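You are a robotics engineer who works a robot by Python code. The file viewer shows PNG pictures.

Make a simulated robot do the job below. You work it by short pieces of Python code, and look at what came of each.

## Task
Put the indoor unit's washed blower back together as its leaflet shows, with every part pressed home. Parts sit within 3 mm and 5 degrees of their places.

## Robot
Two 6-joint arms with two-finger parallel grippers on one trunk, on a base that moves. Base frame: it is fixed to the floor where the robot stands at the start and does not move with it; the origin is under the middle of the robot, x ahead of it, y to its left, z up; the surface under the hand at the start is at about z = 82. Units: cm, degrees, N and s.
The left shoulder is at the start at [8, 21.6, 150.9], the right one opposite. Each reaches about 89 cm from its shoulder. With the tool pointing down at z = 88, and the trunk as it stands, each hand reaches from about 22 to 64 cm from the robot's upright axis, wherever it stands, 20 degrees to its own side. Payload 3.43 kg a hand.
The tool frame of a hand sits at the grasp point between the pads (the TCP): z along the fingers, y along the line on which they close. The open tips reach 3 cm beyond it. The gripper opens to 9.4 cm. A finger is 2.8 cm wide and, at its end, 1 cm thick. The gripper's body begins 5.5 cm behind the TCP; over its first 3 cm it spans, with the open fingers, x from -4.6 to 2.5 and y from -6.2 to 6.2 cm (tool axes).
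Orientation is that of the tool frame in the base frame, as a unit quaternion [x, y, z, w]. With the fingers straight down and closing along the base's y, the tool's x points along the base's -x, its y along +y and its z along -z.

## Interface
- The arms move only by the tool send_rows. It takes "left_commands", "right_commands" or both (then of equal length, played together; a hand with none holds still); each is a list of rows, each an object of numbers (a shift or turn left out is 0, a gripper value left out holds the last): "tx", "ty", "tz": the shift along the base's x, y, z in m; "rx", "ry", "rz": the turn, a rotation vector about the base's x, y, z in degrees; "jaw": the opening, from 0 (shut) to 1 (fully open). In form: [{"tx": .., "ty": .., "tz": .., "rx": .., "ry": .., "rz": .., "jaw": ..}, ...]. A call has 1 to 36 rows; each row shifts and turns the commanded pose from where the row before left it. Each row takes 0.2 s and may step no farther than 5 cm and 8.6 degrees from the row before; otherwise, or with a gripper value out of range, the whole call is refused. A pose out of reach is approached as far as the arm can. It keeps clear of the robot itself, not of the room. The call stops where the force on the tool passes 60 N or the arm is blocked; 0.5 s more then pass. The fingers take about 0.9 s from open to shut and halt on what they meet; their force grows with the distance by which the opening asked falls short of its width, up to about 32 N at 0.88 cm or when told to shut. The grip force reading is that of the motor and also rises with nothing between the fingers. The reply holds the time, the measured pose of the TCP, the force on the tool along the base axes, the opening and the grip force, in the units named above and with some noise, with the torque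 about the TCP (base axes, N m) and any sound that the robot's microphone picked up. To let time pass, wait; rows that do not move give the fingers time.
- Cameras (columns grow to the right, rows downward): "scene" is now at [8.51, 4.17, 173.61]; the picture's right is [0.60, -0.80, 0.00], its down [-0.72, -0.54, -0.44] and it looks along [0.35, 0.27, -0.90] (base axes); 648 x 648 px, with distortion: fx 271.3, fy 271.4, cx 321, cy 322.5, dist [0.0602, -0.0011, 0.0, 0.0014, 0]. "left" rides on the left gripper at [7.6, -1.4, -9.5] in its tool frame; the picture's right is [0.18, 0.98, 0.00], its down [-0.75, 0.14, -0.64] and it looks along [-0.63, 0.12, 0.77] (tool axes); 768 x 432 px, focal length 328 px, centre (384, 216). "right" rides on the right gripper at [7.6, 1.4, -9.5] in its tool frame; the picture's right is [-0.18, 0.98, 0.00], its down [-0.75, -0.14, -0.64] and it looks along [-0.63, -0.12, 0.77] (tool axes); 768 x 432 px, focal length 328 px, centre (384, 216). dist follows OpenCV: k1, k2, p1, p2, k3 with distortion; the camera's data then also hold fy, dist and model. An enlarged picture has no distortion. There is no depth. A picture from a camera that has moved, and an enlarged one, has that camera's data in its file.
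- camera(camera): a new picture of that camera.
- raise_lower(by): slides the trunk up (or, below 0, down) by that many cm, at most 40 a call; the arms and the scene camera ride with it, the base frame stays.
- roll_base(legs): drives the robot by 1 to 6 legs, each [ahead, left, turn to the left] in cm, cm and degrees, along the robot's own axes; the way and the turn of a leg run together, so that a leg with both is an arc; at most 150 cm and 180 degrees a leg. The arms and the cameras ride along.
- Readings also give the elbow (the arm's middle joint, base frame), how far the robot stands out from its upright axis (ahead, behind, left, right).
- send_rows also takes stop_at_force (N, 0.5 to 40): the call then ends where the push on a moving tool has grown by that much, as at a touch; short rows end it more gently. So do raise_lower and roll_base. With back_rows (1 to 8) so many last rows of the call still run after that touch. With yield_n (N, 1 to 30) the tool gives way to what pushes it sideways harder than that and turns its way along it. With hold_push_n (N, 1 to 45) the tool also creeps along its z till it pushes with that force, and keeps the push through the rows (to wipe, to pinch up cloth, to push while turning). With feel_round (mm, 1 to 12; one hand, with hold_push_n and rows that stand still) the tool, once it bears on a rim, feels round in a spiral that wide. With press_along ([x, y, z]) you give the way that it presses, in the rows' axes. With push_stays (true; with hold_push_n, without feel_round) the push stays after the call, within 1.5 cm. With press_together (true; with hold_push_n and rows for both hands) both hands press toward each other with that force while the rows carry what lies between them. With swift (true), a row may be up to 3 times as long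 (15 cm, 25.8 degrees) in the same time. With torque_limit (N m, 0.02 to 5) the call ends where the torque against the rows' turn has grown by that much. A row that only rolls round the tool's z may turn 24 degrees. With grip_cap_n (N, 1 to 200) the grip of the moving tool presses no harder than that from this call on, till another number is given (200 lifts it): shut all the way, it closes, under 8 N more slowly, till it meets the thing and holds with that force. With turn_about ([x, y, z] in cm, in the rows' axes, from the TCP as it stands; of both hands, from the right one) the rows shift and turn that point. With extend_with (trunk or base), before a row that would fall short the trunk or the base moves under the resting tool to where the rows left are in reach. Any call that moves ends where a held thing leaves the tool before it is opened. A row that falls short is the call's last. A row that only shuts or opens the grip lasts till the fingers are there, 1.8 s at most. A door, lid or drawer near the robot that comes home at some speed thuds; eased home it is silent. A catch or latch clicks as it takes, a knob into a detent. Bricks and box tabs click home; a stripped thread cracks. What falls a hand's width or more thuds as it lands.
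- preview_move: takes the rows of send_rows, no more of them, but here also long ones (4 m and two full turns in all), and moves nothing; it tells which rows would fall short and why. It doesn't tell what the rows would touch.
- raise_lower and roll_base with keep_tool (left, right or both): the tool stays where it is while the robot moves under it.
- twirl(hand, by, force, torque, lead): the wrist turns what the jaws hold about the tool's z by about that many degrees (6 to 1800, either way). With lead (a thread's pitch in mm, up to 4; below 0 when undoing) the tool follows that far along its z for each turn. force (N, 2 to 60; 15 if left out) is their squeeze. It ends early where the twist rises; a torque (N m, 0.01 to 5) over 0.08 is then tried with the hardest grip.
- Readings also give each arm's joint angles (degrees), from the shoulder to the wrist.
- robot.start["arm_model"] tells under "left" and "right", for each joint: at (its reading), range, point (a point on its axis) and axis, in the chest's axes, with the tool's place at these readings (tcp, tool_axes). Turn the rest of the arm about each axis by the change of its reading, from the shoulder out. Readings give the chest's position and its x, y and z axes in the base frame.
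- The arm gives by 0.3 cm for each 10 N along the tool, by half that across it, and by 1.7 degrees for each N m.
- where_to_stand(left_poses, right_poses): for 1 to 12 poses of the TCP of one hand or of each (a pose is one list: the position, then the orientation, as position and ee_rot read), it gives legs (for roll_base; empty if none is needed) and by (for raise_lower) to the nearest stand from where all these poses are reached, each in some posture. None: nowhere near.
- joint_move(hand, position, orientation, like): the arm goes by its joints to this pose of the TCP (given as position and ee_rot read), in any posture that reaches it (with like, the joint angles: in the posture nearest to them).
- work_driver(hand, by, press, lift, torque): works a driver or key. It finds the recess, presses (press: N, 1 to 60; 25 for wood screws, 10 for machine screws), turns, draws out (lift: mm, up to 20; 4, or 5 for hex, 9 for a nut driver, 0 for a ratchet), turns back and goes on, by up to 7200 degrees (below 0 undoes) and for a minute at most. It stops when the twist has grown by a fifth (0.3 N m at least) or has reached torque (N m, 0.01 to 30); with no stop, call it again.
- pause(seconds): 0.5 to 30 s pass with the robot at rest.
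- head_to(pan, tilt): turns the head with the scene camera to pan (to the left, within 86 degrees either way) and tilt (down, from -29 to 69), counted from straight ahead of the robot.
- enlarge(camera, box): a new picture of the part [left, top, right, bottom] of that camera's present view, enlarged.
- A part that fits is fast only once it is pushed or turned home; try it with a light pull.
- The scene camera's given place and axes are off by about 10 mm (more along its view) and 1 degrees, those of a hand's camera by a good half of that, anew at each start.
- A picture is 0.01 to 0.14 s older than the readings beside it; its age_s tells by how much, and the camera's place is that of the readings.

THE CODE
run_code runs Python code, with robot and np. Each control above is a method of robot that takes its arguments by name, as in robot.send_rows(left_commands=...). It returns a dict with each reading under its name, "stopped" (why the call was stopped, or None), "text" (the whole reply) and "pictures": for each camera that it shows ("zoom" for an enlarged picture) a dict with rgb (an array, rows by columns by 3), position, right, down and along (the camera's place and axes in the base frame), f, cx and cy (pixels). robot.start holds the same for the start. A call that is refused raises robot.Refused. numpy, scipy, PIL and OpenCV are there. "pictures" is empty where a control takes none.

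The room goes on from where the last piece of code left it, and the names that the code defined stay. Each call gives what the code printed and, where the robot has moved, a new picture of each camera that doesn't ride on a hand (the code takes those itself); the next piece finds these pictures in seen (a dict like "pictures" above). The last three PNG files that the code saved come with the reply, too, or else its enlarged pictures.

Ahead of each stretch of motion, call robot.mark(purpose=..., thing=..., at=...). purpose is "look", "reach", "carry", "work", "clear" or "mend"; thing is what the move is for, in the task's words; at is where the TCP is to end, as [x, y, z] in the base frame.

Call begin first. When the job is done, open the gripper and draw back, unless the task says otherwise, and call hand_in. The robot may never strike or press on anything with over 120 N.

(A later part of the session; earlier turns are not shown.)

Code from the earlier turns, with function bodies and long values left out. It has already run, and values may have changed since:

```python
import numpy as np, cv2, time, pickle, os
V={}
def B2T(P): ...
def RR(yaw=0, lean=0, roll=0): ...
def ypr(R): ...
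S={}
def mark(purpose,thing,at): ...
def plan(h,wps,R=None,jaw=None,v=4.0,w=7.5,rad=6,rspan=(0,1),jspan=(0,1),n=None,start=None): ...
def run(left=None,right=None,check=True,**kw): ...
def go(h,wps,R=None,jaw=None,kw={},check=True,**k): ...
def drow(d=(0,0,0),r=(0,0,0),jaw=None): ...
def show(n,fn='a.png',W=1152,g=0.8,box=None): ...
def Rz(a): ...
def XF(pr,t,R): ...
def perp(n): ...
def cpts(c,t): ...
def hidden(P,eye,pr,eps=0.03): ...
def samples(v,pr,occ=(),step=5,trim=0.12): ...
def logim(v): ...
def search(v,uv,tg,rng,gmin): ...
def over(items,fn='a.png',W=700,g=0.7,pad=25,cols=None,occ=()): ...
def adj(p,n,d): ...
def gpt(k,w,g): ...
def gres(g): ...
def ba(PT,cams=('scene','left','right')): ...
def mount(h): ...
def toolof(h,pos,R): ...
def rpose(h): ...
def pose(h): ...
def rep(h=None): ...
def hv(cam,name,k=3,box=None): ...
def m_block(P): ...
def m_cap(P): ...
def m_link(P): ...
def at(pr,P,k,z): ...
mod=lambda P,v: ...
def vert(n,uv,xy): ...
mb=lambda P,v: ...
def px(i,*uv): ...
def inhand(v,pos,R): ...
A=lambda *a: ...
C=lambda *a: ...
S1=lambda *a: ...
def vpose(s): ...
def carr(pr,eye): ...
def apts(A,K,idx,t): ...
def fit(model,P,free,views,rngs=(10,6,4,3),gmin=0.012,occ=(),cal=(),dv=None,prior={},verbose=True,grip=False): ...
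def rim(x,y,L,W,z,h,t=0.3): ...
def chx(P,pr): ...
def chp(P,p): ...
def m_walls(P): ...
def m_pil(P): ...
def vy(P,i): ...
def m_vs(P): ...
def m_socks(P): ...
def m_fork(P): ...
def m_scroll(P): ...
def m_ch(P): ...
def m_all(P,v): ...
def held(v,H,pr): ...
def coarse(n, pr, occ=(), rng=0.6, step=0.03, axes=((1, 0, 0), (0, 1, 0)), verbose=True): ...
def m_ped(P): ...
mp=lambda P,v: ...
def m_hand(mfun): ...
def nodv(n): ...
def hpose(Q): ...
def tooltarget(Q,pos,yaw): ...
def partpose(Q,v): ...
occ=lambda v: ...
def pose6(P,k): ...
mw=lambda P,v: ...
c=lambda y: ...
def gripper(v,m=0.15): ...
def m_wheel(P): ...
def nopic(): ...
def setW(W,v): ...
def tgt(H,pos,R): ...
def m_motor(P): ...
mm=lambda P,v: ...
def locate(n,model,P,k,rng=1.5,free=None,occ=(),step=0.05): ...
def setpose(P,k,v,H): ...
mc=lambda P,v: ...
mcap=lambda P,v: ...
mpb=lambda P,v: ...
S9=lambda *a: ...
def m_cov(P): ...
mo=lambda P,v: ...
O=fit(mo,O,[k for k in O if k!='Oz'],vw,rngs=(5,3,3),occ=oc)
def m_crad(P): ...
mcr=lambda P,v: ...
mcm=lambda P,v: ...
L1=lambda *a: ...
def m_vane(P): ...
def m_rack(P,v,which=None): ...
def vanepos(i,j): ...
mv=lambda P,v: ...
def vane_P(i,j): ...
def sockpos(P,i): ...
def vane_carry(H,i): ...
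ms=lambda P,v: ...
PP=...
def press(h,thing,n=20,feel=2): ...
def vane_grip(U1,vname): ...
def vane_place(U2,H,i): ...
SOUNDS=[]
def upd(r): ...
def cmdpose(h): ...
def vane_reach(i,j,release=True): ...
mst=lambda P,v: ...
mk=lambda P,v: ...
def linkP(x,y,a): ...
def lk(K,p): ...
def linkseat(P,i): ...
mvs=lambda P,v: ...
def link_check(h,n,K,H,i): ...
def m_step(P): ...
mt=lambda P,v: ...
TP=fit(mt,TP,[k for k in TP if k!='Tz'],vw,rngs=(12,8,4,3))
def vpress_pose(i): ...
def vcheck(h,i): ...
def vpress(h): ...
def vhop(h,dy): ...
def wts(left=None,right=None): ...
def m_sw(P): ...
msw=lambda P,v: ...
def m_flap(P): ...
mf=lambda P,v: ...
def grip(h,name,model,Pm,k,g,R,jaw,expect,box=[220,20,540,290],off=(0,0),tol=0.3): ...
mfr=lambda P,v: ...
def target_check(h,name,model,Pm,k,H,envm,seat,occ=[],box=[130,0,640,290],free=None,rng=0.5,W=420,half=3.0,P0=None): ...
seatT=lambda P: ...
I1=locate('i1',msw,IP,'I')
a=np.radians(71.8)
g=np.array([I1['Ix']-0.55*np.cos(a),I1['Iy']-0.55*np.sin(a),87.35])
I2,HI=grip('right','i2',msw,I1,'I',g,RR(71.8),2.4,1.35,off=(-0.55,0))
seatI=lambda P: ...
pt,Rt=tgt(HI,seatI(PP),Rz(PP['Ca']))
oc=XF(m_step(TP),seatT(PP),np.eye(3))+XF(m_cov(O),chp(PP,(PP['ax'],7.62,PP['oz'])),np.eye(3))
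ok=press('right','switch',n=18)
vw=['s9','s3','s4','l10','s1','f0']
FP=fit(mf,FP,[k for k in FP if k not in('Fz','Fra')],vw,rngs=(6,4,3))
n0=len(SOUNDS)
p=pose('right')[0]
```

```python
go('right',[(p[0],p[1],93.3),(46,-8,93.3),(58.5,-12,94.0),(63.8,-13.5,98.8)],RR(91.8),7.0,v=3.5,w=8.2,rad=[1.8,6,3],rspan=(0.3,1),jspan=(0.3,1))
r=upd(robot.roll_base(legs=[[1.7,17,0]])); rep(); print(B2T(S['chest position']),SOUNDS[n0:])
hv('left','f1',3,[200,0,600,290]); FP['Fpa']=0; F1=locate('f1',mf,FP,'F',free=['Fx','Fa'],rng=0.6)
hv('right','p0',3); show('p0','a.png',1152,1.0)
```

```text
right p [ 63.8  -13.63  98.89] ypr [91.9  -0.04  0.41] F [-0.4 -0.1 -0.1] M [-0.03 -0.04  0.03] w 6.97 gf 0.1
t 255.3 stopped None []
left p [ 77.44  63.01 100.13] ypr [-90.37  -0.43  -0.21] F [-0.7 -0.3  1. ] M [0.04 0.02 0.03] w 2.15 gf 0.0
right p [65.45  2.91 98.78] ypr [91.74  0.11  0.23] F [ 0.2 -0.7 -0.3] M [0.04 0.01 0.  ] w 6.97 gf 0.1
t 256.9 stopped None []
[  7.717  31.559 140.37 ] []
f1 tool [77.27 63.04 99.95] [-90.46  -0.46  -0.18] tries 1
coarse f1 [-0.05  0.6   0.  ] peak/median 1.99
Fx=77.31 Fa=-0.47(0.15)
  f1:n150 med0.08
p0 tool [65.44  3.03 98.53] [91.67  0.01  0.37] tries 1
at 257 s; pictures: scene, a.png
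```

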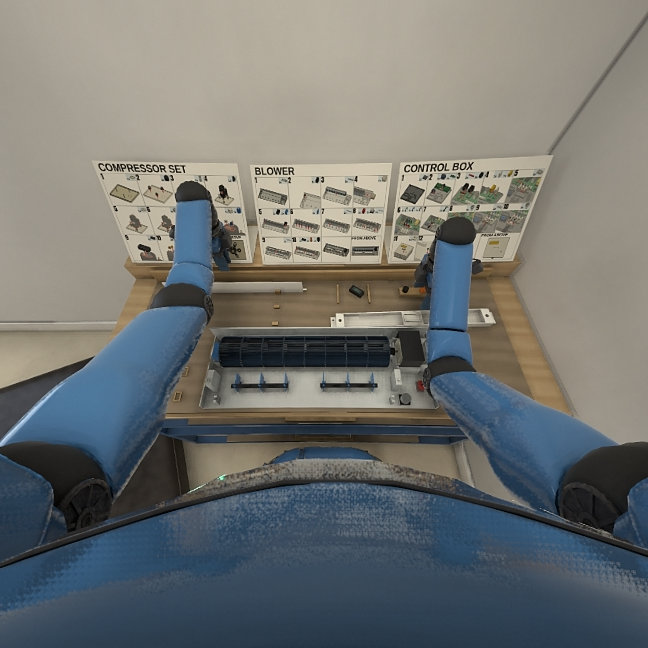

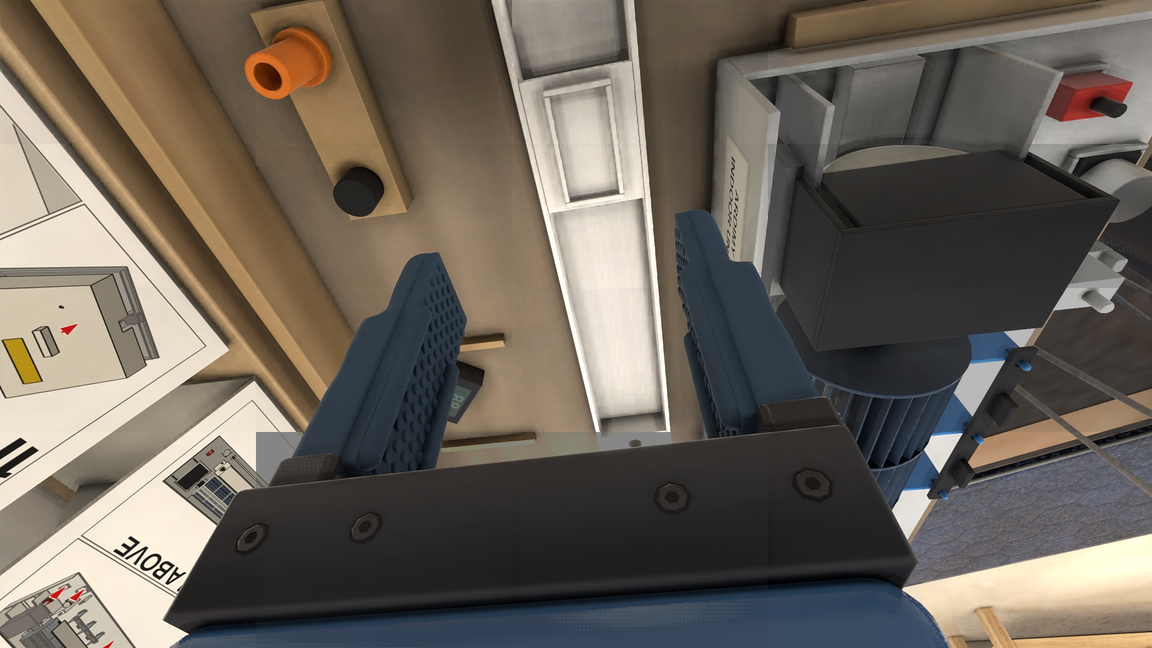

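```python
r=upd(robot.raise_lower(by=-7.3)); rep()
hv('left','f2',3,[200,0,600,290]); hv('scene','s14',6,[150,265,330,330])
F1=fit(mf,FP,['Fx','Fy','Fa'],['s14'],rngs=(6,4,3)); F2=fit(mf,F1,['Fx'],['f2'],rngs=(10,6,3))
go('left',(F2['Fx'],F1['Fy'],89.45),RR(F1['Fa']-90),1.8,v=1.5)
hv('left','f2',3,[200,0,600,290]); F2=fit(mf,F2,['Fx','Fa'],['f2'],rngs=(14,8,3)); dx=F2['Fx']-V['f2'].tool[0][0]; print('dx',dx, 'yaw', ypr(V['f2'].tool[1]))
over([('f2',mf(F2,0),(77.4,66,87),5),('s14',mf(F1,0))],W=500,g=0.9)
```

```text
left p [77.43 63.3  92.69] ypr [-90.46  -0.18  -0.15] F [-0.1 -0.1 -1. ] M [-0.02  0.    0.02] w 2.15 gf 0.1
right p [65.56  3.21 91.61] ypr [91.58 -0.04  0.41] F [-0.3 -0.5  0.4] M [-0.01 -0.02  0.03] w 6.97 gf 0.1
t 258.4 stopped None []
f2 tool [77.46 63.37 92.73] [-90.45  -0.28  -0.26] tries 1
Fx=77.40(0.04) Fy=63.48(0.04) Fa=-0.40(0.12)
  s14:n429 med0.39
Fx=77.40
  f2:n129 med0.36
left p [77.38 63.41 89.4 ] ypr [-90.46   0.07  -0.09] F [0.9 0.2 0.7] M [ 0.02  0.01 -0.03] w 1.84 gf 0.1
t 260.3 stopped None []
f2 tool [77.38 63.28 89.42] [-90.35   0.2   -0.09] tries 1
Fx=77.42 Fa=-0.38(0.13)
  f2:n97 med0.33
dx 0.038984975575914405 yaw [-90.346   0.199  -0.089]
at 260 s; pictures: scene, a.png
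```

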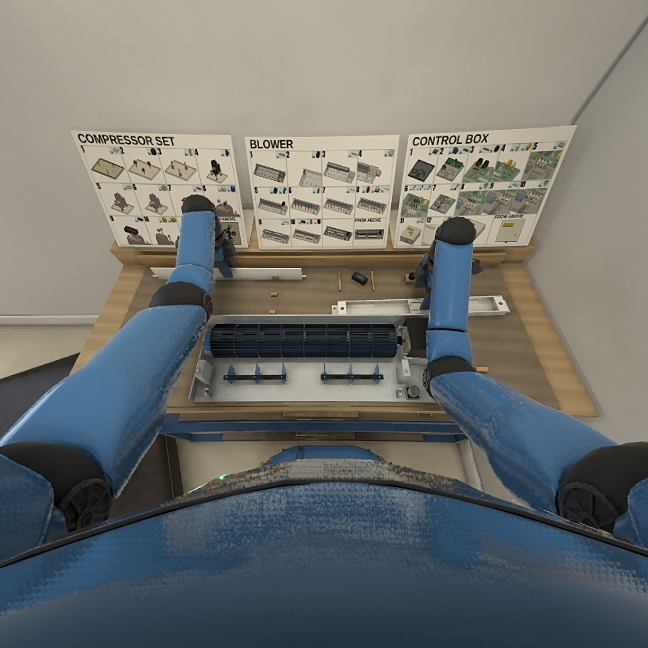

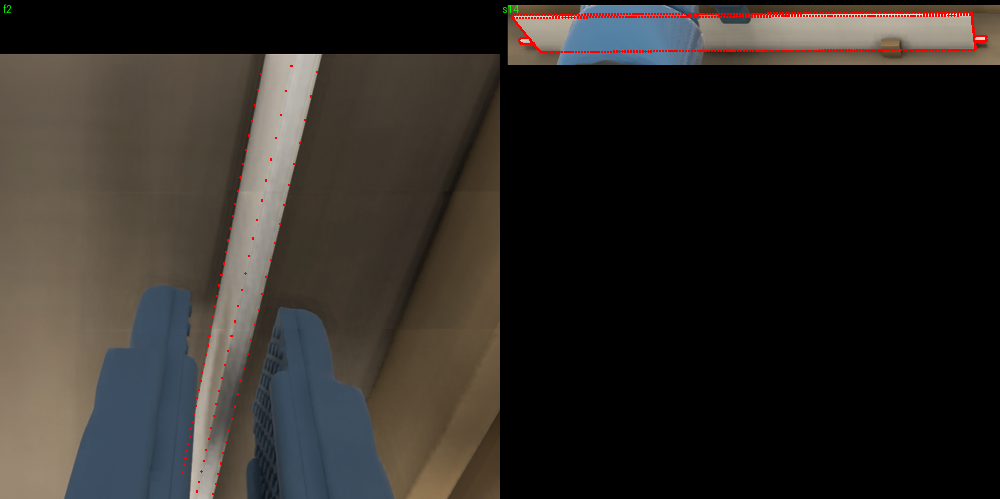

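```python
run(left=[drow(jaw=0),drow()],check=False); assert 0.2<S['left_width']<0.5
hv('left','f3',3,[200,0,600,290]); F3=fit(mf,F2,['Fx','Fa'],['f3'],rngs=(8,4,3))
HF=inhand(V['f3'],*pose6(F3,'F')); print(HF[0])
seatF=lambda P: chp(P,(P['fx'],(P['fyL']+P['fyR'])/2,P['fz']+FP['er']-FP['ez']))
pt,Rt=tgt(HF,seatF(PP),Rz(PP['Ca'])); print(pt,ypr(Rt))
mark('carry','flap',pt)
r=upd(robot.raise_lower(by=15.5)); rep('left')
go('left',[(58,50,102),(pt[0],pt[1],101.3),pt+[0,0,1.6]],Rt,v=3.5,rad=[6,3.2])
hv('left','f4',3,[200,0,600,290]); hv('scene','s15',6,[195,350,420,420])
F4=setpose(F3,'F',V['f4'],HF)
F5=fit(mf,F4,['Fx','Fy','Fa'],['s15'],rngs=(6,4,3))
mfk=lambda P,v: chx(P,m_socks(P)+m_pil(P)+m_fork(P)+m_walls(P)+m_vs(P))
E=fit(mfk,PP,['Cx','Cy','Ca'],['s15'],rngs=(6,4,3),occ=mf(F5,0)); print('to go',seatF(E)-pose6(F5,'F')[0])
over([('s15',mf(F5,0)+mfk(E,0),(38.2,62,87),4),('s15',mf(F5,0)+mfk(E,0),(37.8,13.5,87),4)],W=500,g=1.0)
```

```text
left p [77.36 63.41 89.43] ypr [-90.46   0.07  -0.09] F [ 0.5  0.5 -0.2] M [ 0.02 -0.01  0.  ] w 0.31 gf 32.1
t 261.3 stopped None []
f3 tool [77.37 63.28 89.46] [-90.36   0.2   -0.08] tries 1
Fx=77.37 Fa=-0.38(0.23)
  f3:n47 med0.13
[0.223 0.013 6.443]
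[38.033 37.679 90.771] [-90.413   0.197  -0.085]
left p [ 77.4   63.39 104.9 ] ypr [-90.46   0.07  -0.09] F [-0.5 -0.  -1.6] M [ 0.02  0.01 -0.01] w 0.31 gf 32.0
t 263.8 stopped None []
left p [38.12 37.88 92.59] ypr [-90.46   0.07  -0.09] F [-0.5 -0.8 -1.6] M [ 0.02  0.04 -0.02] w 0.31 gf 31.7
t 268.1 stopped None []
f4 tool [38.07 37.78 92.49] [-90.4    0.12  -0.15] tries 1
pred [38.07 37.99 86.05] [-0.42  0.06  0.08]
Fx=38.07(0.03) Fy=37.90(0.06) Fa=-0.35(0.08)
  s15:n383 med0.42
Cx=0.01 Cy=0.10 Ca=-0.42(0.03)
  s15:n1344 med0.31
to go [-0.009 -0.024 -1.721]
at 268 s; pictures: scene, a.png
```

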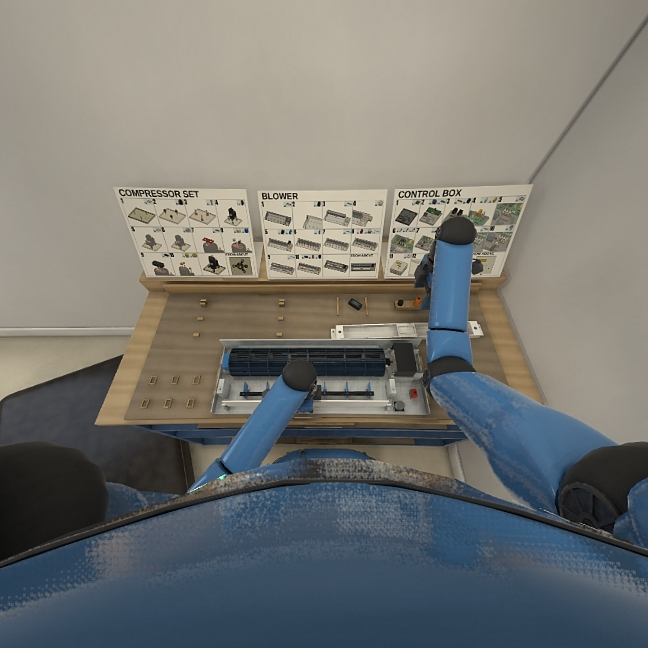

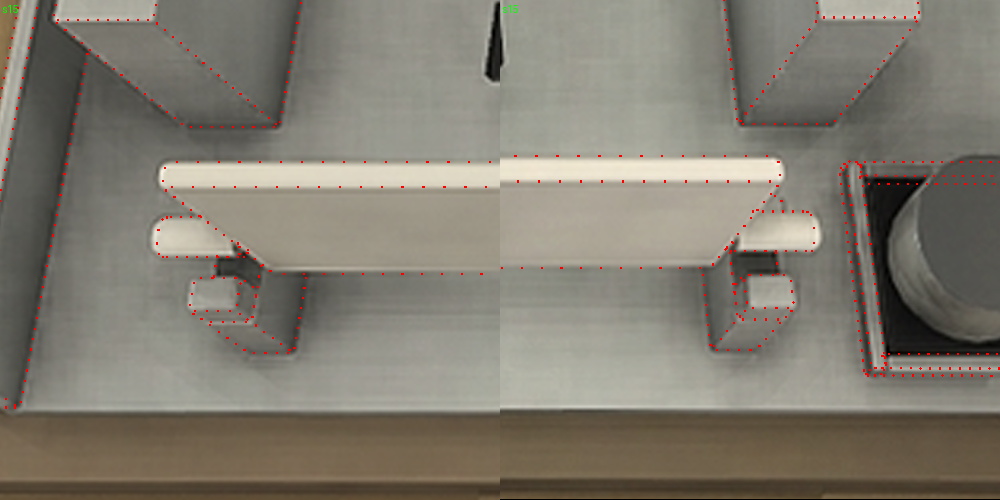

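```python
import inspect
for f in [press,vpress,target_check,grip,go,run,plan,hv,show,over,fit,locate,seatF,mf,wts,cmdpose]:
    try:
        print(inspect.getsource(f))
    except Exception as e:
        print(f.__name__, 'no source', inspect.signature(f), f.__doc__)
print(pose('left'),pose('right'))
nopic()
```

```text
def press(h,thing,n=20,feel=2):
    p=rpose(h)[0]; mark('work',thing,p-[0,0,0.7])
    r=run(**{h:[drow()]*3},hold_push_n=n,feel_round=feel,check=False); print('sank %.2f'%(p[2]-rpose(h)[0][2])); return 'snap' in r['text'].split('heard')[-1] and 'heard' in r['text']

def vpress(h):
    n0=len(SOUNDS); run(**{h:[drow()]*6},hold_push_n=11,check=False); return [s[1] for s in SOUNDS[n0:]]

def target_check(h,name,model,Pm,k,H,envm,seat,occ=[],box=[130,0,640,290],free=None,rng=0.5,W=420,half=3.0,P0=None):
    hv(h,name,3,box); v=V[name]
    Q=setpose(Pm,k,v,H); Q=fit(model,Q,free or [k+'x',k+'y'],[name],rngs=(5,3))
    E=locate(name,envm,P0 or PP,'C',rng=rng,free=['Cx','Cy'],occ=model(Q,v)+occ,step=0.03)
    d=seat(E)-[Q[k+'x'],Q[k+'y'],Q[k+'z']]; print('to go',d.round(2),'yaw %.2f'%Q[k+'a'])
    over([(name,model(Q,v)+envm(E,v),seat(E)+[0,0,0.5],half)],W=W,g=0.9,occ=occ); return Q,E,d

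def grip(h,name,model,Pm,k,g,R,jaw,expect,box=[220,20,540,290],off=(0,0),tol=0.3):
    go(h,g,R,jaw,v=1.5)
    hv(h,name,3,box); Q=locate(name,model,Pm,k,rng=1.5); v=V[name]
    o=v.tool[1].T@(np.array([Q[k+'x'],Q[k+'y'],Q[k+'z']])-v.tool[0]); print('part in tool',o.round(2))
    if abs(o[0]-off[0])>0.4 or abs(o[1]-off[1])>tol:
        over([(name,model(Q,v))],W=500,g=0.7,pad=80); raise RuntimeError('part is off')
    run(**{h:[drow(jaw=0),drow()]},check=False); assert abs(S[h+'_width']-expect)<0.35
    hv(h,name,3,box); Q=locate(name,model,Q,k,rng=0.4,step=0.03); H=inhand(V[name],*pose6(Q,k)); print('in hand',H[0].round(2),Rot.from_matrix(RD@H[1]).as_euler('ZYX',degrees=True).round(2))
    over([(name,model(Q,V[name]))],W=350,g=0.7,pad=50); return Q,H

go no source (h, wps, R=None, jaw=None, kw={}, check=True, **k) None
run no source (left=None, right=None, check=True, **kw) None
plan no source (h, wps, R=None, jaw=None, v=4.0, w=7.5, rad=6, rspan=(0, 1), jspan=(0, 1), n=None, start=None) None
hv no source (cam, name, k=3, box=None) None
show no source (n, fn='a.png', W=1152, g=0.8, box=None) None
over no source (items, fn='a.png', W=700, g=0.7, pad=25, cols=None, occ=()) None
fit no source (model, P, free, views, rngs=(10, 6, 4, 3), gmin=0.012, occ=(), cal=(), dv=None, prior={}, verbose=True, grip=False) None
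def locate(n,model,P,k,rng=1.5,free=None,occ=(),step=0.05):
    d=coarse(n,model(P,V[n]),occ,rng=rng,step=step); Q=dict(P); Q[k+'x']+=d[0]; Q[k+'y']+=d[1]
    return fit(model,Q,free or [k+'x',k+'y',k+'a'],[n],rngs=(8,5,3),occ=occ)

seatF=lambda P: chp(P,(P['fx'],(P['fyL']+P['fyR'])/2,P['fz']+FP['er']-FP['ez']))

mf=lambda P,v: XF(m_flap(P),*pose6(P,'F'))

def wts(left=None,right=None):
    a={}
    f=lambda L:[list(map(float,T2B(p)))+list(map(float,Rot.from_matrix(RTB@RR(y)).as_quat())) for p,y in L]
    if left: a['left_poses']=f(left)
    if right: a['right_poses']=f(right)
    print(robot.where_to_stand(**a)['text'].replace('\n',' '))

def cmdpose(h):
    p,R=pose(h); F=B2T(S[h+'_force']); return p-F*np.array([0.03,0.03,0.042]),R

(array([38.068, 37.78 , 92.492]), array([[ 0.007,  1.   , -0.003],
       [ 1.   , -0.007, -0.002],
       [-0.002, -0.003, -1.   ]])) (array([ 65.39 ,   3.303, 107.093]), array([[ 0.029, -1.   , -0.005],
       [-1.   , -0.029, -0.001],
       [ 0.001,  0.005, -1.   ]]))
at 268 s; pictures: n.png
```

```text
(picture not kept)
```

```python
print(FP, HF)
print({k:round(v,2) for k,v in PP.items()})
p=rpose('left')[0]; print(p)
mark('carry','flap',[p[0],p[1],90.77])
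r=run(left=[drow((0,0,-0.6)),drow((0,0,-0.45)),drow((0,0,-0.35)),drow((0,0,-0.3))],stop_at_force=6,check=False)
print(r['text'][:600])
print(rpose('left')[0])
hv('left','f9',3)
show('f9',W=1152)
```

```text
{'eL': np.float64(47.90533953797843), 'eT': np.float64(0.38494625009895783), 'eH': np.float64(5.6184176913678705), 'ez': np.float64(1.6610949717835386), 'ep': np.float64(1.2828180043733652), 'er': np.float64(0.3034478683202173), 'Fx': np.float64(77.38218283477057), 'Fy': np.float64(63.449616391747384), 'Fz': 83.02, 'Fa': np.float64(-0.48831675798109087), 'Fpa': 0, 'Fra': 0} (array([0.223, 0.013, 6.443]), array([[-0.   ,  1.   , -0.003],
       [ 1.   ,  0.   , -0.001],
       [-0.001, -0.003, -1.   ]]))
{'zb': np.float64(83.02), 'bL': np.float64(3.19), 'bW': np.float64(1.97), 'bH': np.float64(2.46), 'bH0': np.float64(1.41), 'bG': np.float64(0.92), 'bx': np.float64(43.77), 'by': np.float64(-23.65), 'ba': np.float64(62.1), 'cL': 4.5, 'cW': 2.2, 'cH': 3.2, 'cT': 0.29, 'cx': 41.4, 'cy': -17.82, 'ca': -34.7, 'kL': np.float64(15.98), 'kW': np.float64(1.17), 'kT': np.float64(0.41), 'kP': np.float64(7.01), 'kR': np.float64(0.3), 'kt': np.float64(0.39), 'kl': np.float64(1.95), 'kh': np.float64(1.57), 'kx': np.float64(51.99), 'ky': np.float64(-9.98), 'ka': np.float64(-0.5), 'Ca': np.float64(-0.43), 'Cx': -0.02, 'Cy': 0.1, 'Cz': 0, 'zf': np.float64(83.44), 'ax': np.float64(51.25), 'py': np.float64(63.58), 'pL': np.float64(5.18), 'pW': np.float64(2.89), 'pz': np.float64(86.98), 'rL': np.float64(3.74), 'rW': np.float64(2.56), 'rh': np.float64(0.78), 'rt': np.float64(0.23), 'wt': np.float64(0.31), 'X0': np.float64(36.26), 'X1': np.float64(57.86), 'Y0': np.float64(0.98), 'Y1': np.float64(66.43), 'zbw': np.float64(91.0), 'zsw': np.float64(85.98), 'qyL': np.float64(63.73), 'qyR': np.float64(11.7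), 'qx0': np.float64(40.85), 'qx1': np.float64(45.23), 'qW': np.float64(1.59), 'qz': np.float64(89.98), 'nx': np.float64(42.03), 'nh': np.float64(1.02), 'nr': np.float64(0.29), 'vyc': np.float64(37.71), 'vg': np.float64(5.5), 'vp': np.float64(7.01), 'vx': np.float64(42.74), 'vL': np.float64(2.35), 'vW': np.float64(1.56), 'vh': np.float64(0.39), 'tx': np.float64(38.42), 'ty': np.float64(9.2), 'tL': np.float64(3.36), 'th': np.float64(0.54), 'wx': np.float64(42.21), 'wy': np.float64(4.2), 'wL': np.float64(2.95), 'wW': np.float64(1.96), 'uL': np.float64(3.98), 'uy': np.float64(12.7), 'uW': np.float64(0.97), 'uz': np.float64(87.61), 'uG': np.float64(2.57), 'uz2': np.float64(89.3), 'mG': np.float64(7.75), 'mt': np.float64(0.3), 'my0': np.float64(1.48), 'my1': np.float64(11.18), 'mz': np.float64(88.98), 'oL': np.float64(9.93), 'oy0': np.float64(4.3), 'oz': np.float64(87.93), 'sy0': np.float64(10.59), 'sy1': np.float64(11.09), 'sz': np.float64(86.98), 'aW': np.float64(2.97), 'az': np.float64(84.98), 'fyL': np.float64(62.43), 'fyR': np.float64(12.99), 'fx': np.float64(38.03), 'fL': np.float64(1.77), 'fW': np.float64(0.74), 'fz': np.float64(85.68), 'fG': np.float64(0.75), 'fz2': np.float64(86.5), 'sx0': np.float64(54.28), 'scy0': np.float64(13.7), 'scy1': np.float64(61.71), 'scz': np.float64(86.89), 'jx': np.float64(47.07), 'jy': np.float64(69.14), 'ja': np.float64(90.9), 'ry': np.float64(63.44), 'cz': np.float64(83.02), 'oy1': np.float64(11.28)}
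[38.119 37.884 92.59 ]
left p [38.08 37.71 90.97] ypr [-90.46   0.07  -0.09] F [-0.2  0.1 -1.3] M [ 0.04  0.   -0.03] w 0.31 gf 32.1
t 269.2 stopped None []
time: 269.2
left_position: [30.49, 44.07, 90.97]
left_ee_rot: [0.642, 0.767, -0.001, 0.0]
left_force: [-0.2, 0.1, -1.3]
left_moment: [0.04, 0.01, -0.03]
left_width: 0.31
left_gripper_force: 32.1
left_joint angles: [-34.9, -13.0, 0.0, 107.9, 0.2, -94.8, -55.3]
left_elbow: [1.29, 57.63, 112.61]
right_position: [63.73, 15.35, 106.98]
right_ee_rot: [0.779, -0.627, -0.001, 0.002]
right_force: [0.3, -0.1, -0.3]
right_moment: [-0.03, -0.01, 0.0]
right_width: 6.97
right_gripper_force: 0.1
right_joint angles: [7.9, 27.3, 0.0, 86.4, -0.2, -114.0, -99.9]
right_elbow: [33.35, 14.09, 118.07]
left joints al
[38.076 37.709 90.97 ]
f9 tool [38.11 37.82 90.82] [-90.5    0.15  -0.14] tries 1
at 269 s; pictures: scene, a.png
```

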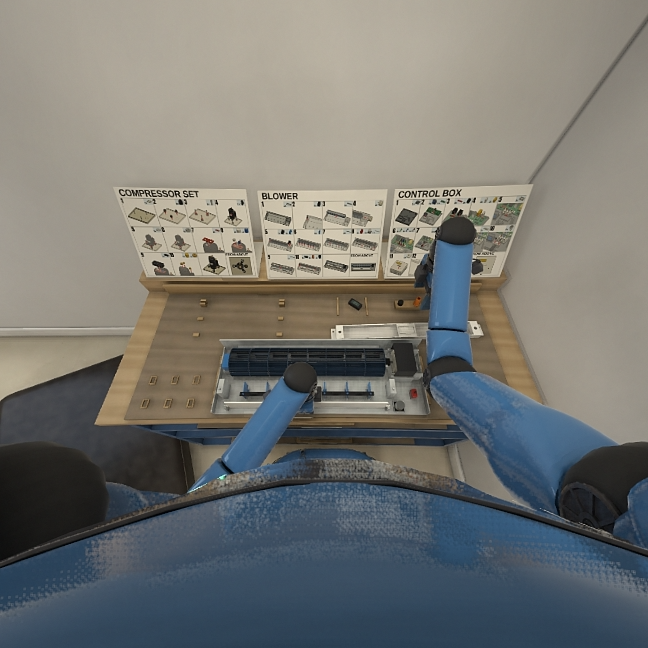

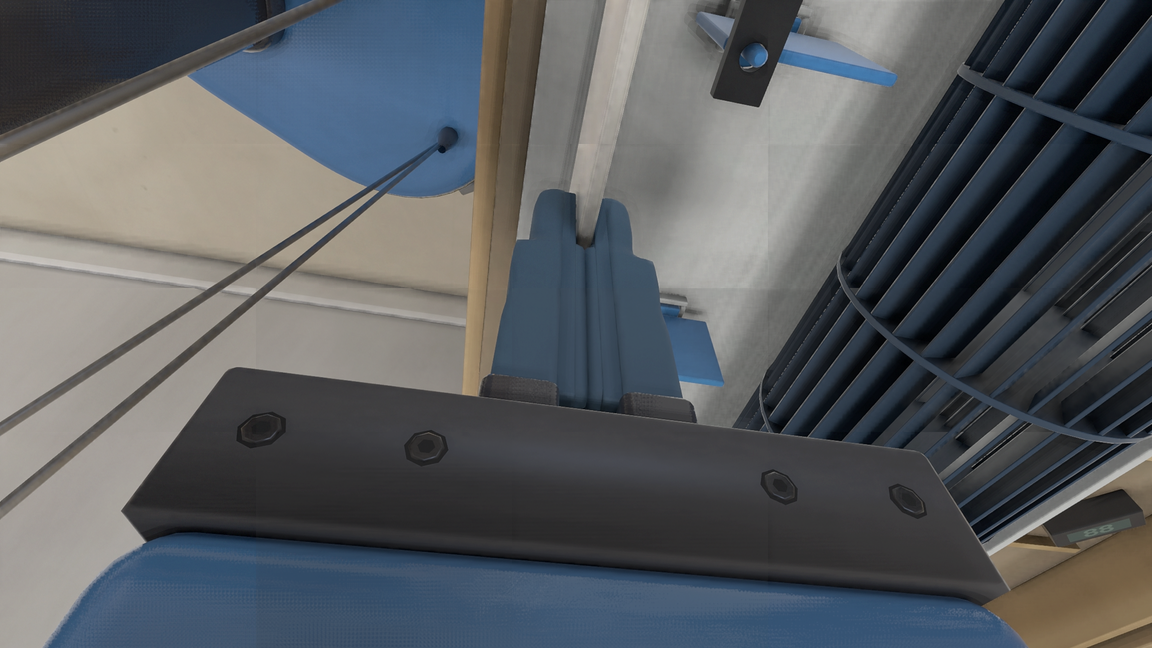

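```python
p=rpose('left')[0]
mark('work','flap',p-[0,0,0.3])
n0=len(SOUNDS)
r=run(left=[drow()]*8,hold_push_n=18,check=False)
print(SOUNDS[n0:], rpose('left')[0])
nopic()
```

```text
left p [38.01 37.77 90.86] ypr [-90.46   0.09   0.07] F [-2.   3.7 16.7] M [-0.26  0.07 -0.05] w 0.31 gf 31.7
t 270.9 stopped None ['heard: snap']
[(270.9, 'heard: snap')] [38.007 37.773 90.86 ]
at 271 s; pictures: scene, n.png
```

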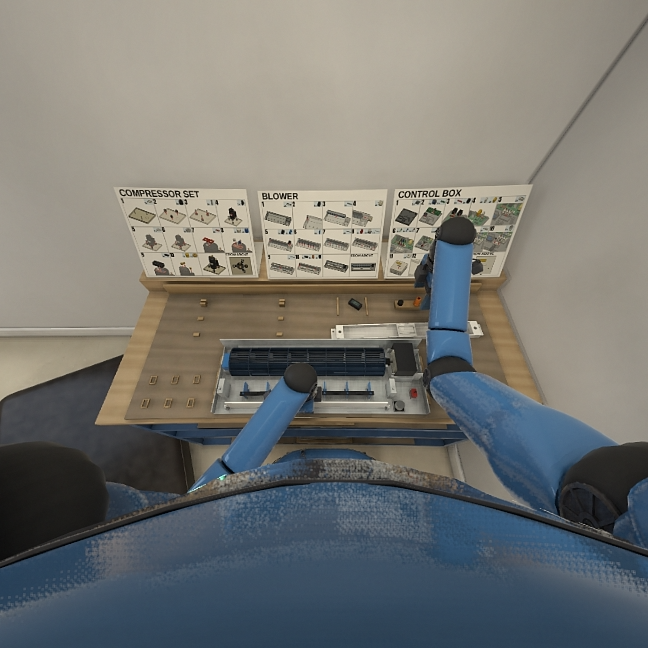

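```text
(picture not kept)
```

```python
p=rpose('left')[0]
mark('clear','flap',p+[0,0,0.2])
n0=len(SOUNDS)
r=run(left=[drow((-0.03,0.06,0.45)),drow(jaw=1.3),drow()],check=False)
print(SOUNDS[n0:], rpose('left')[0])
hv('left','f10',3,[250,0,560,230])
show('f10',W=900)
```

```text
left p [37.99 37.92 90.64] ypr [-90.46   0.09   0.07] F [-0.2 -0.1  0.3] M [-0.02  0.    0.  ] w 1.32 gf 0.0
t 272.6 stopped None []
[] [37.993 37.918 90.64 ]
f10 tool [38.08 37.82 90.48] [-90.46   0.11  -0.  ] tries 1
at 273 s; pictures: scene, a.png
```

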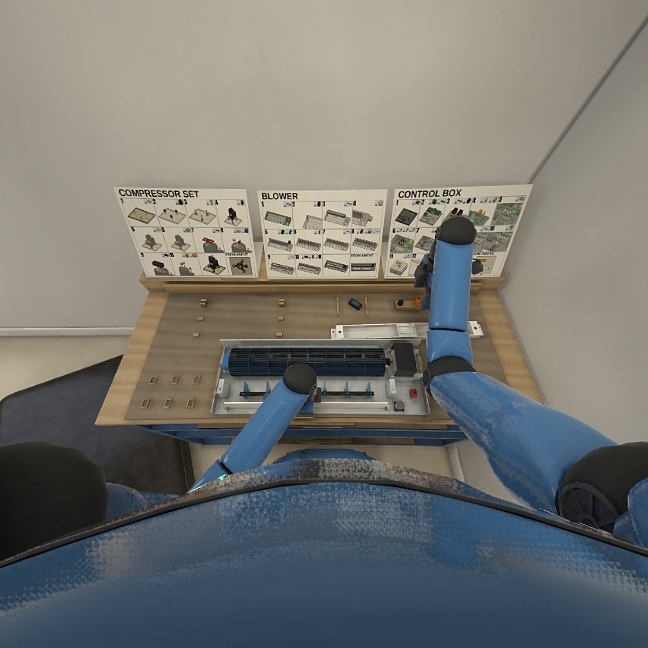

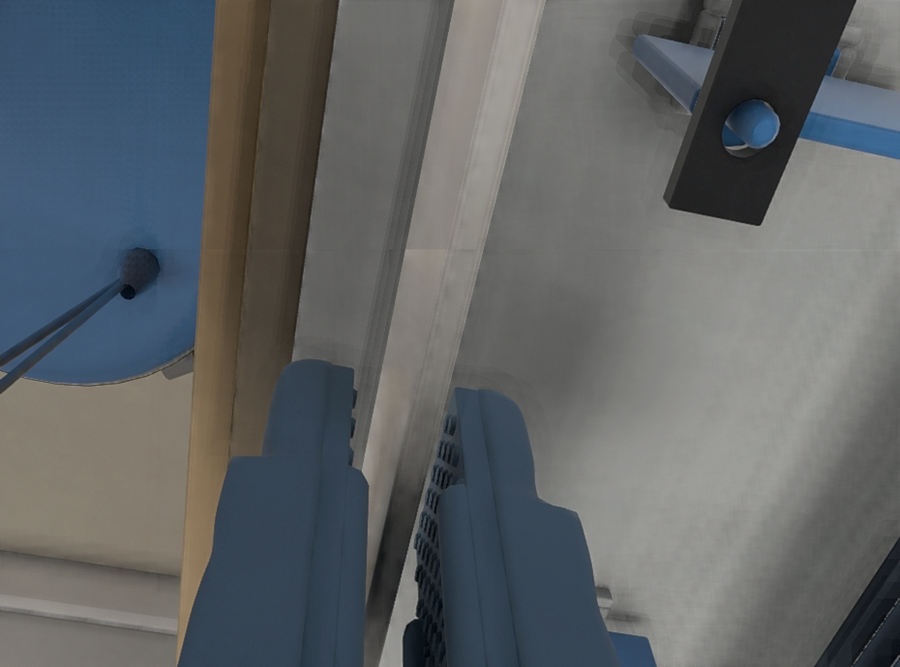

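```python
from PIL import Image
def zoom(box,fn,cam='scene'):
    r=robot.enlarge(camera=cam,box=box); im=r['pictures']['zoom']['rgb']; Image.fromarray(im).save(fn); print(im.shape); return r['pictures']['zoom']
z1=zoom([262,225,324,280],'z1.png')
z2=zoom([320,225,382,280],'z2.png')
hv('right','p1',3)
show('p1','z3.png',W=1400)
```

```text
(648, 648, 3)
(648, 648, 3)
p1 tool [ 65.4    3.29 107.11] [91.64 -0.08  0.27] tries 1
at 273 s; pictures: z1.png, z2.png, z3.png
```

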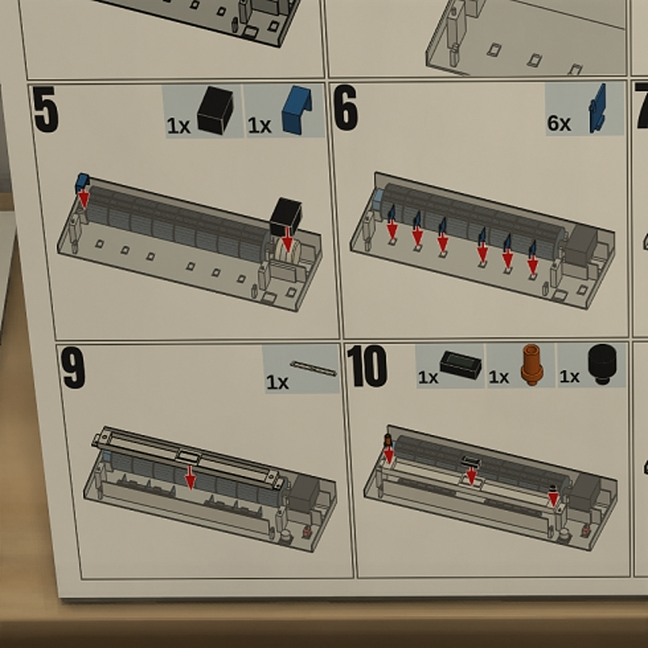

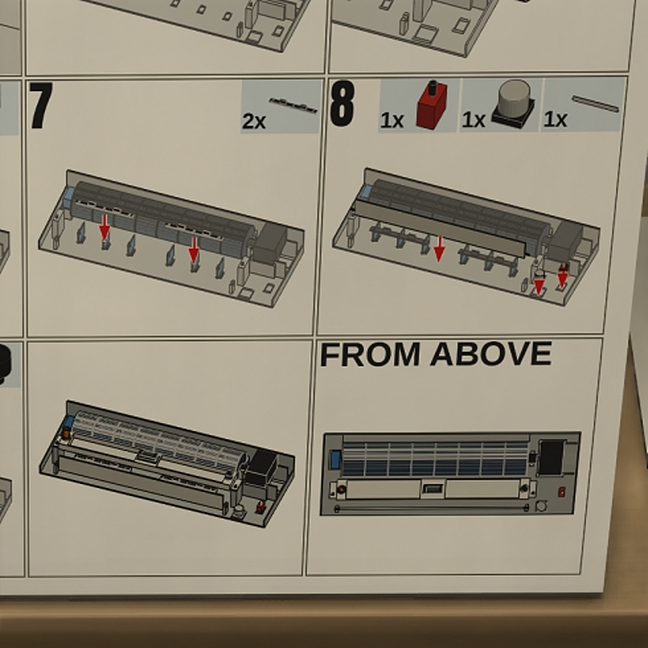

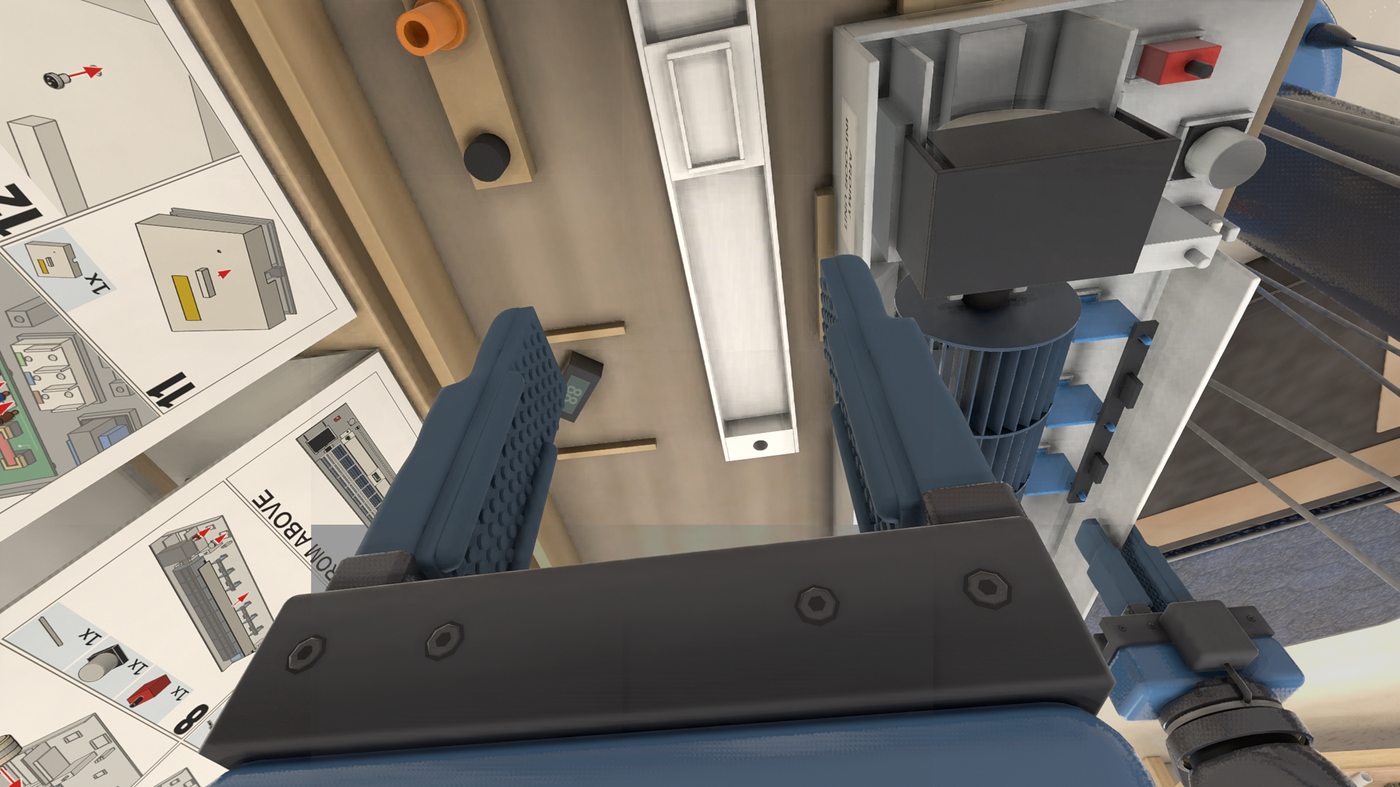

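```python
z1=zoom([150,210,230,290],'z1.png','right')
z2=zoom([325,315,385,345],'z2.png')
z3=zoom([440,310,500,345],'z3.png')
import cv2
for f in ['z1.png']:
    im=Image.open(f); im=im.rotate(122,expand=True,resample=Image.BICUBIC); im=im.resize((int(im.width*1.5),int(im.height*1.5)),Image.BICUBIC); im.save(f)
```

```text
(432, 768, 3)
(648, 648, 3)
(648, 648, 3)
at 273 s; pictures: z2.png, z3.png, z1.png
```

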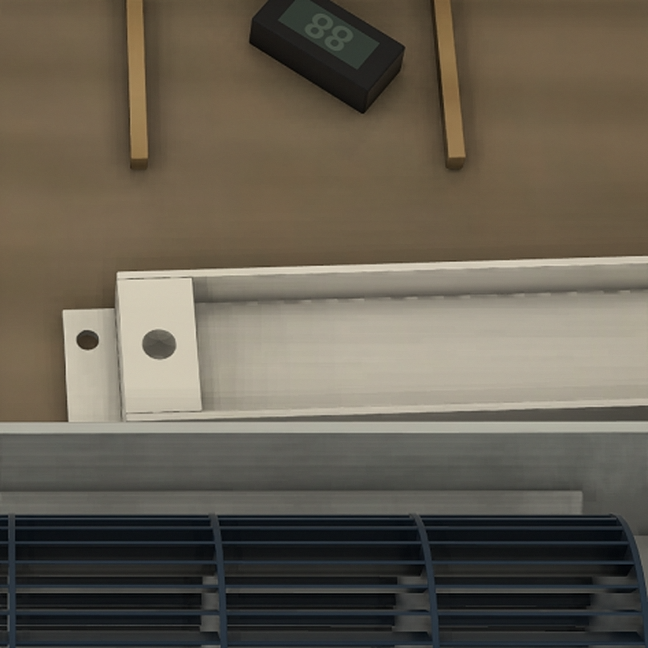

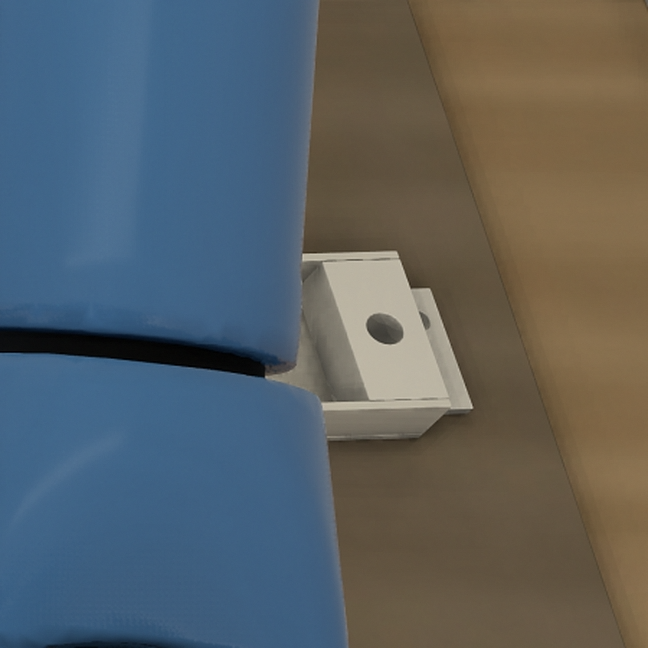

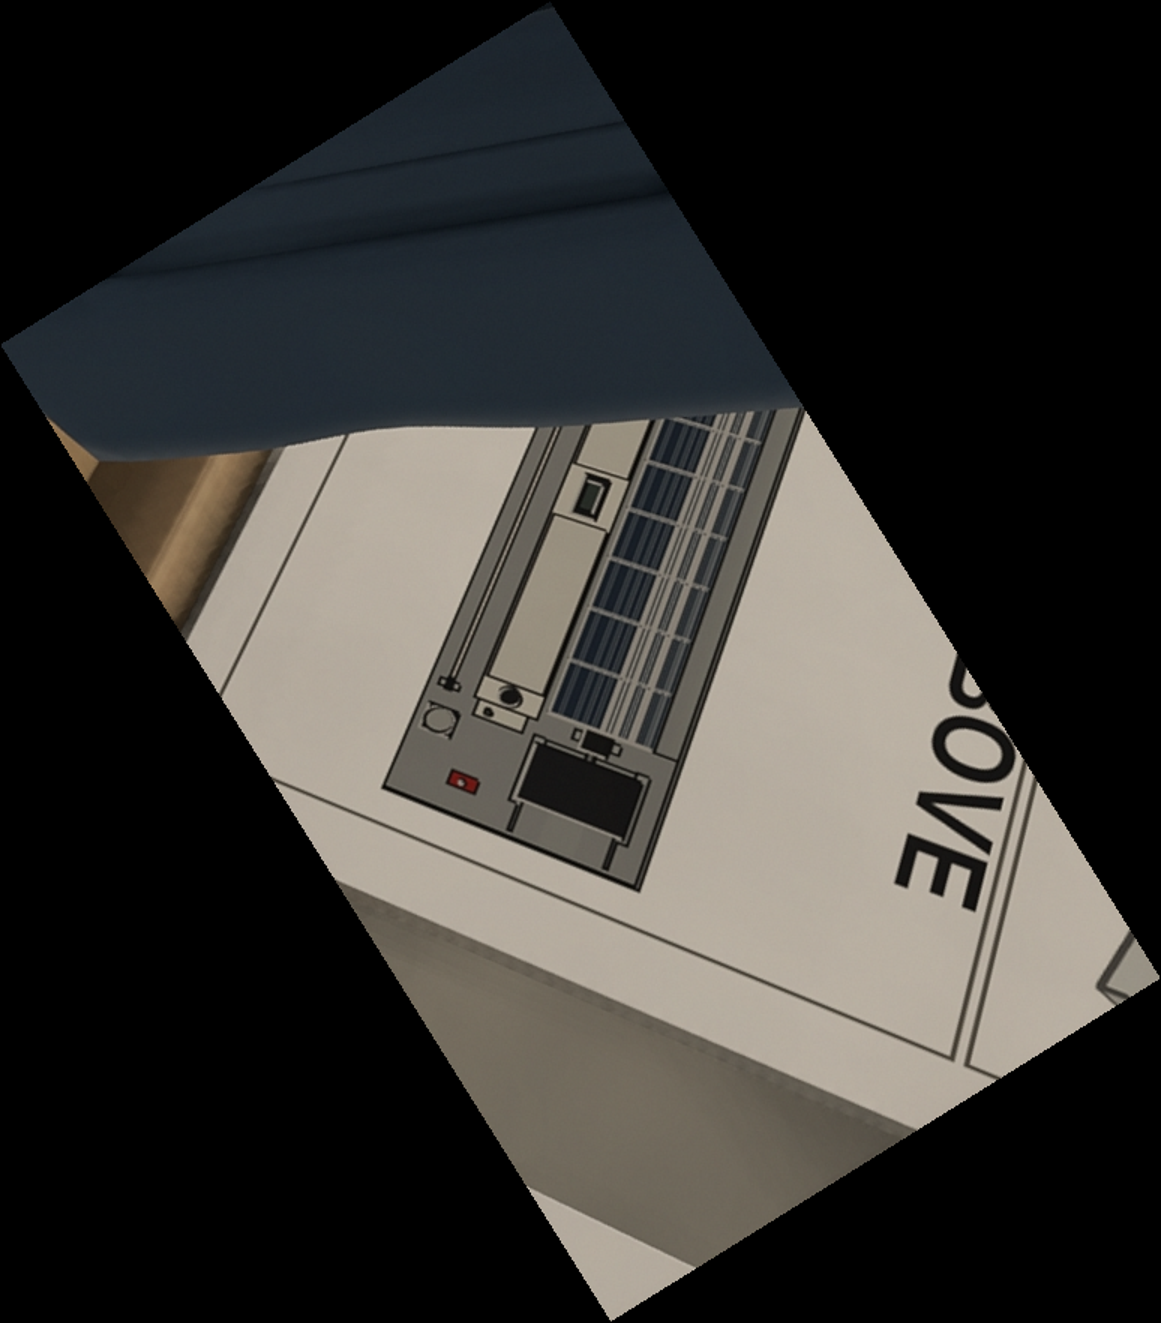

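```python
print(list(V.keys()))
pts=np.array([[65,3,85.3],[64,27,85.3],[65.0,-20.8,85.3]])
for n,v in V.items():
    try:
        q=np.array([v.proj(p) for p in pts]); im=v.rgb if hasattr(v,'rgb') else None
    except Exception as e:
        print(n,e); break
print(dir(V['p1']))
nopic()
```

```text
['s0', 'l0', 'r0', 'r1', 's1', 'l1', 'r2', 's2', 'r3', 's3', 'l2', 'r4', 'l3', 'r5', 'r6', 'r7', 'r8', 'l4', 'r9', 's4', 'l5', 'l6', 's5', 's6', 'l7', 's7', 'l8', 'r10', 's8', 'r11', 'l9', 'r12', 'r13', 'r14', 'r15', 'r16', 'r17', 'r18', 's9', 'r19', 'r20', 'r21', 'r22', 'r23', 'r24', 'r25', 'r26', 'r27', 'r28', 'r29', 's10', 'r30', 's11', 'l10', 'v1', 'vg', 'vh', 'vh0', 'vm', 'k1', 'k2', 'k2h', 'k1h', 'k2p', 's12', 's13', 'vp', 't1', 't2', 't3', 't4', 'i1', 'i2', 'i3', 'f0', 'f1', 'p0', 'f2', 's14', 'f3', 'f4', 's15', 'f9', 'f10', 'p1']
['R0', '__class__', '__delattr__', '__dict__', '__dir__', '__doc__', '__eq__', '__firstlineno__', '__format__', '__ge__', '__getattribute__', '__getstate__', '__gt__', '__hash__', '__init__', '__init_subclass__', '__le__', '__lt__', '__module__', '__ne__', '__new__', '__reduce__', '__reduce_ex__', '__repr__', '__setattr__', '__sizeof__', '__static_attributes__', '__str__', '__subclasshook__', '__weakref__', 'cam', 'cx', 'cy', 'depth', 'f', 'hit', 'name', 'pos0', 'pose', 'proj', 'ray', 'rgb', 'tool', 'w']
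at 273 s; pictures: n.png
```

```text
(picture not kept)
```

```python
hv('scene','s16',6,[290,285,500,425])
pts=np.array([[64,27,85.3],[64.5,3,85.3],[65.0,-20.8,85.3]])
for n,v in V.items():
    h,w=v.rgb.shape[:2]; out=[]
    for p in pts:
        q=np.ravel(v.proj(p)); q2=np.ravel(v.proj(p+[1,0,0])); d=v.depth(p)
        ok=np.all(d>0) and 0<q[0]<w and 0<q[1]<h
        out.append('%5.1f'%np.linalg.norm(q2-q) if ok else '  -  ')
    if any(o!='  -  ' for o in out): print(n,out, v.pos0.round(0) if hasattr(v.pos0,'round') else '')
show('s16',W=1260)
```

```text
s0 [' 11.1', ' 11.6', ' 12.1'] [  9.   3. 174.]
l0 [' 19.9', ' 24.6', '  -  '] [ 38.  44. 115.]
r0 [' 33.2', ' 23.3', ' 21.0'] [ 46.  -0. 118.]
r1 [' 16.1', ' 18.6', ' 22.0'] [ 39. -32. 106.]
s1 [' 13.4', ' 13.9', ' 14.6'] [  9.   3. 174.]
r2 ['  -  ', '  -  ', ' 24.2'] [ 39. -30.  97.]
s2 ['  -  ', '  -  ', ' 14.6'] [  9.   3. 174.]
s3 [' 14.3', ' 14.5', ' 15.0'] [ 16.  37. 174.]
r4 [' 23.3', ' 24.9', '  -  '] [ 46.  40. 116.]
r5 [' 26.4', ' 30.9', '  -  '] [ 46.  40. 106.]
r6 [' 30.0', '  -  ', '  -  '] [ 44.  65. 104.]
l4 [' 22.6', ' 16.8', '  -  '] [ 66.  71. 107.]
r9 [' 27.7', ' 20.4', ' 22.1'] [ 41.   3. 108.]
s4 [' 14.8', ' 15.0', '  -  '] [ 16.  37. 169.]
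s7 [' 14.8', ' 15.0', '  -  '] [ 16.  37. 169.]
l8 [' 35.8', ' 23.0', '  -  '] [ 50.  45. 102.]
r10 [' 27.8', ' 20.4', '  -  '] [ 41.   3. 108.]
s8 [' 14.8', ' 15.0', '  -  '] [ 16.  37. 169.]
r11 [' 27.7', ' 20.4', '  -  '] [ 41.   3. 108.]
r14 [' 29.6', ' 22.1', ' 25.1'] [ 43.   7. 105.]
r15 [' 31.5', ' 22.3', '  -  '] [ 43.   7. 103.]
r16 [' 29.6', ' 22.5', '  -  '] [ 43.   9. 103.]
r17 [' 29.6', ' 22.4', '  -  '] [ 43.  10. 103.]
s9 [' 14.8', ' 15.0', '  -  '] [ 16.  37. 169.]
r21 [' 24.6', '  -  ', '  -  '] [ 53.  72. 104.]
r23 ['  -  ', ' 71.4', ' 40.2'] [ 52.   8. 101.]
r24 [' 40.8', ' 25.6', '  -  '] [ 76.  38. 102.]
r25 [' 47.1', '  -  ', '  -  '] [76. 37. 99.]
r26 [' 47.1', '  -  ', '  -  '] [76. 37. 99.]
r27 [' 27.4', ' 22.1', ' 24.2'] [ 44.   9. 109.]
r28 [' 28.7', ' 22.5', '  -  '] [ 43.  10. 105.]
r29 [' 29.1', ' 22.6', '  -  '] [ 44.   9. 105.]
s10 ['  -  ', ' 14.8', '  -  '] [ 16.  37. 171.]
r30 [' 28.7', ' 22.5', '  -  '] [ 43.   9. 105.]
s11 ['  -  ', ' 14.8', '  -  '] [ 16.  37. 171.]
vh0 [' 17.4', ' 19.7', '  -  '] [35. 17. 99.]
i1 ['  -  ', ' 47.9', '  -  '] [ 67. -14. 101.]
f0 [' 29.5', ' 20.3', ' 15.5'] [ 74.  54. 109.]
p0 [' 25.7', ' 42.4', '  -  '] [ 64.  -5. 108.]
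f9 [' 33.1', ' 21.9', '  -  '] [ 37.  45. 100.]
p1 [' 22.0', ' 33.3', '  -  '] [ 64.  -4. 117.]
s16 [' 14.7', ' 14.9', ' 15.3'] [ 18.  32. 172.]
at 273 s; pictures: a.png
```

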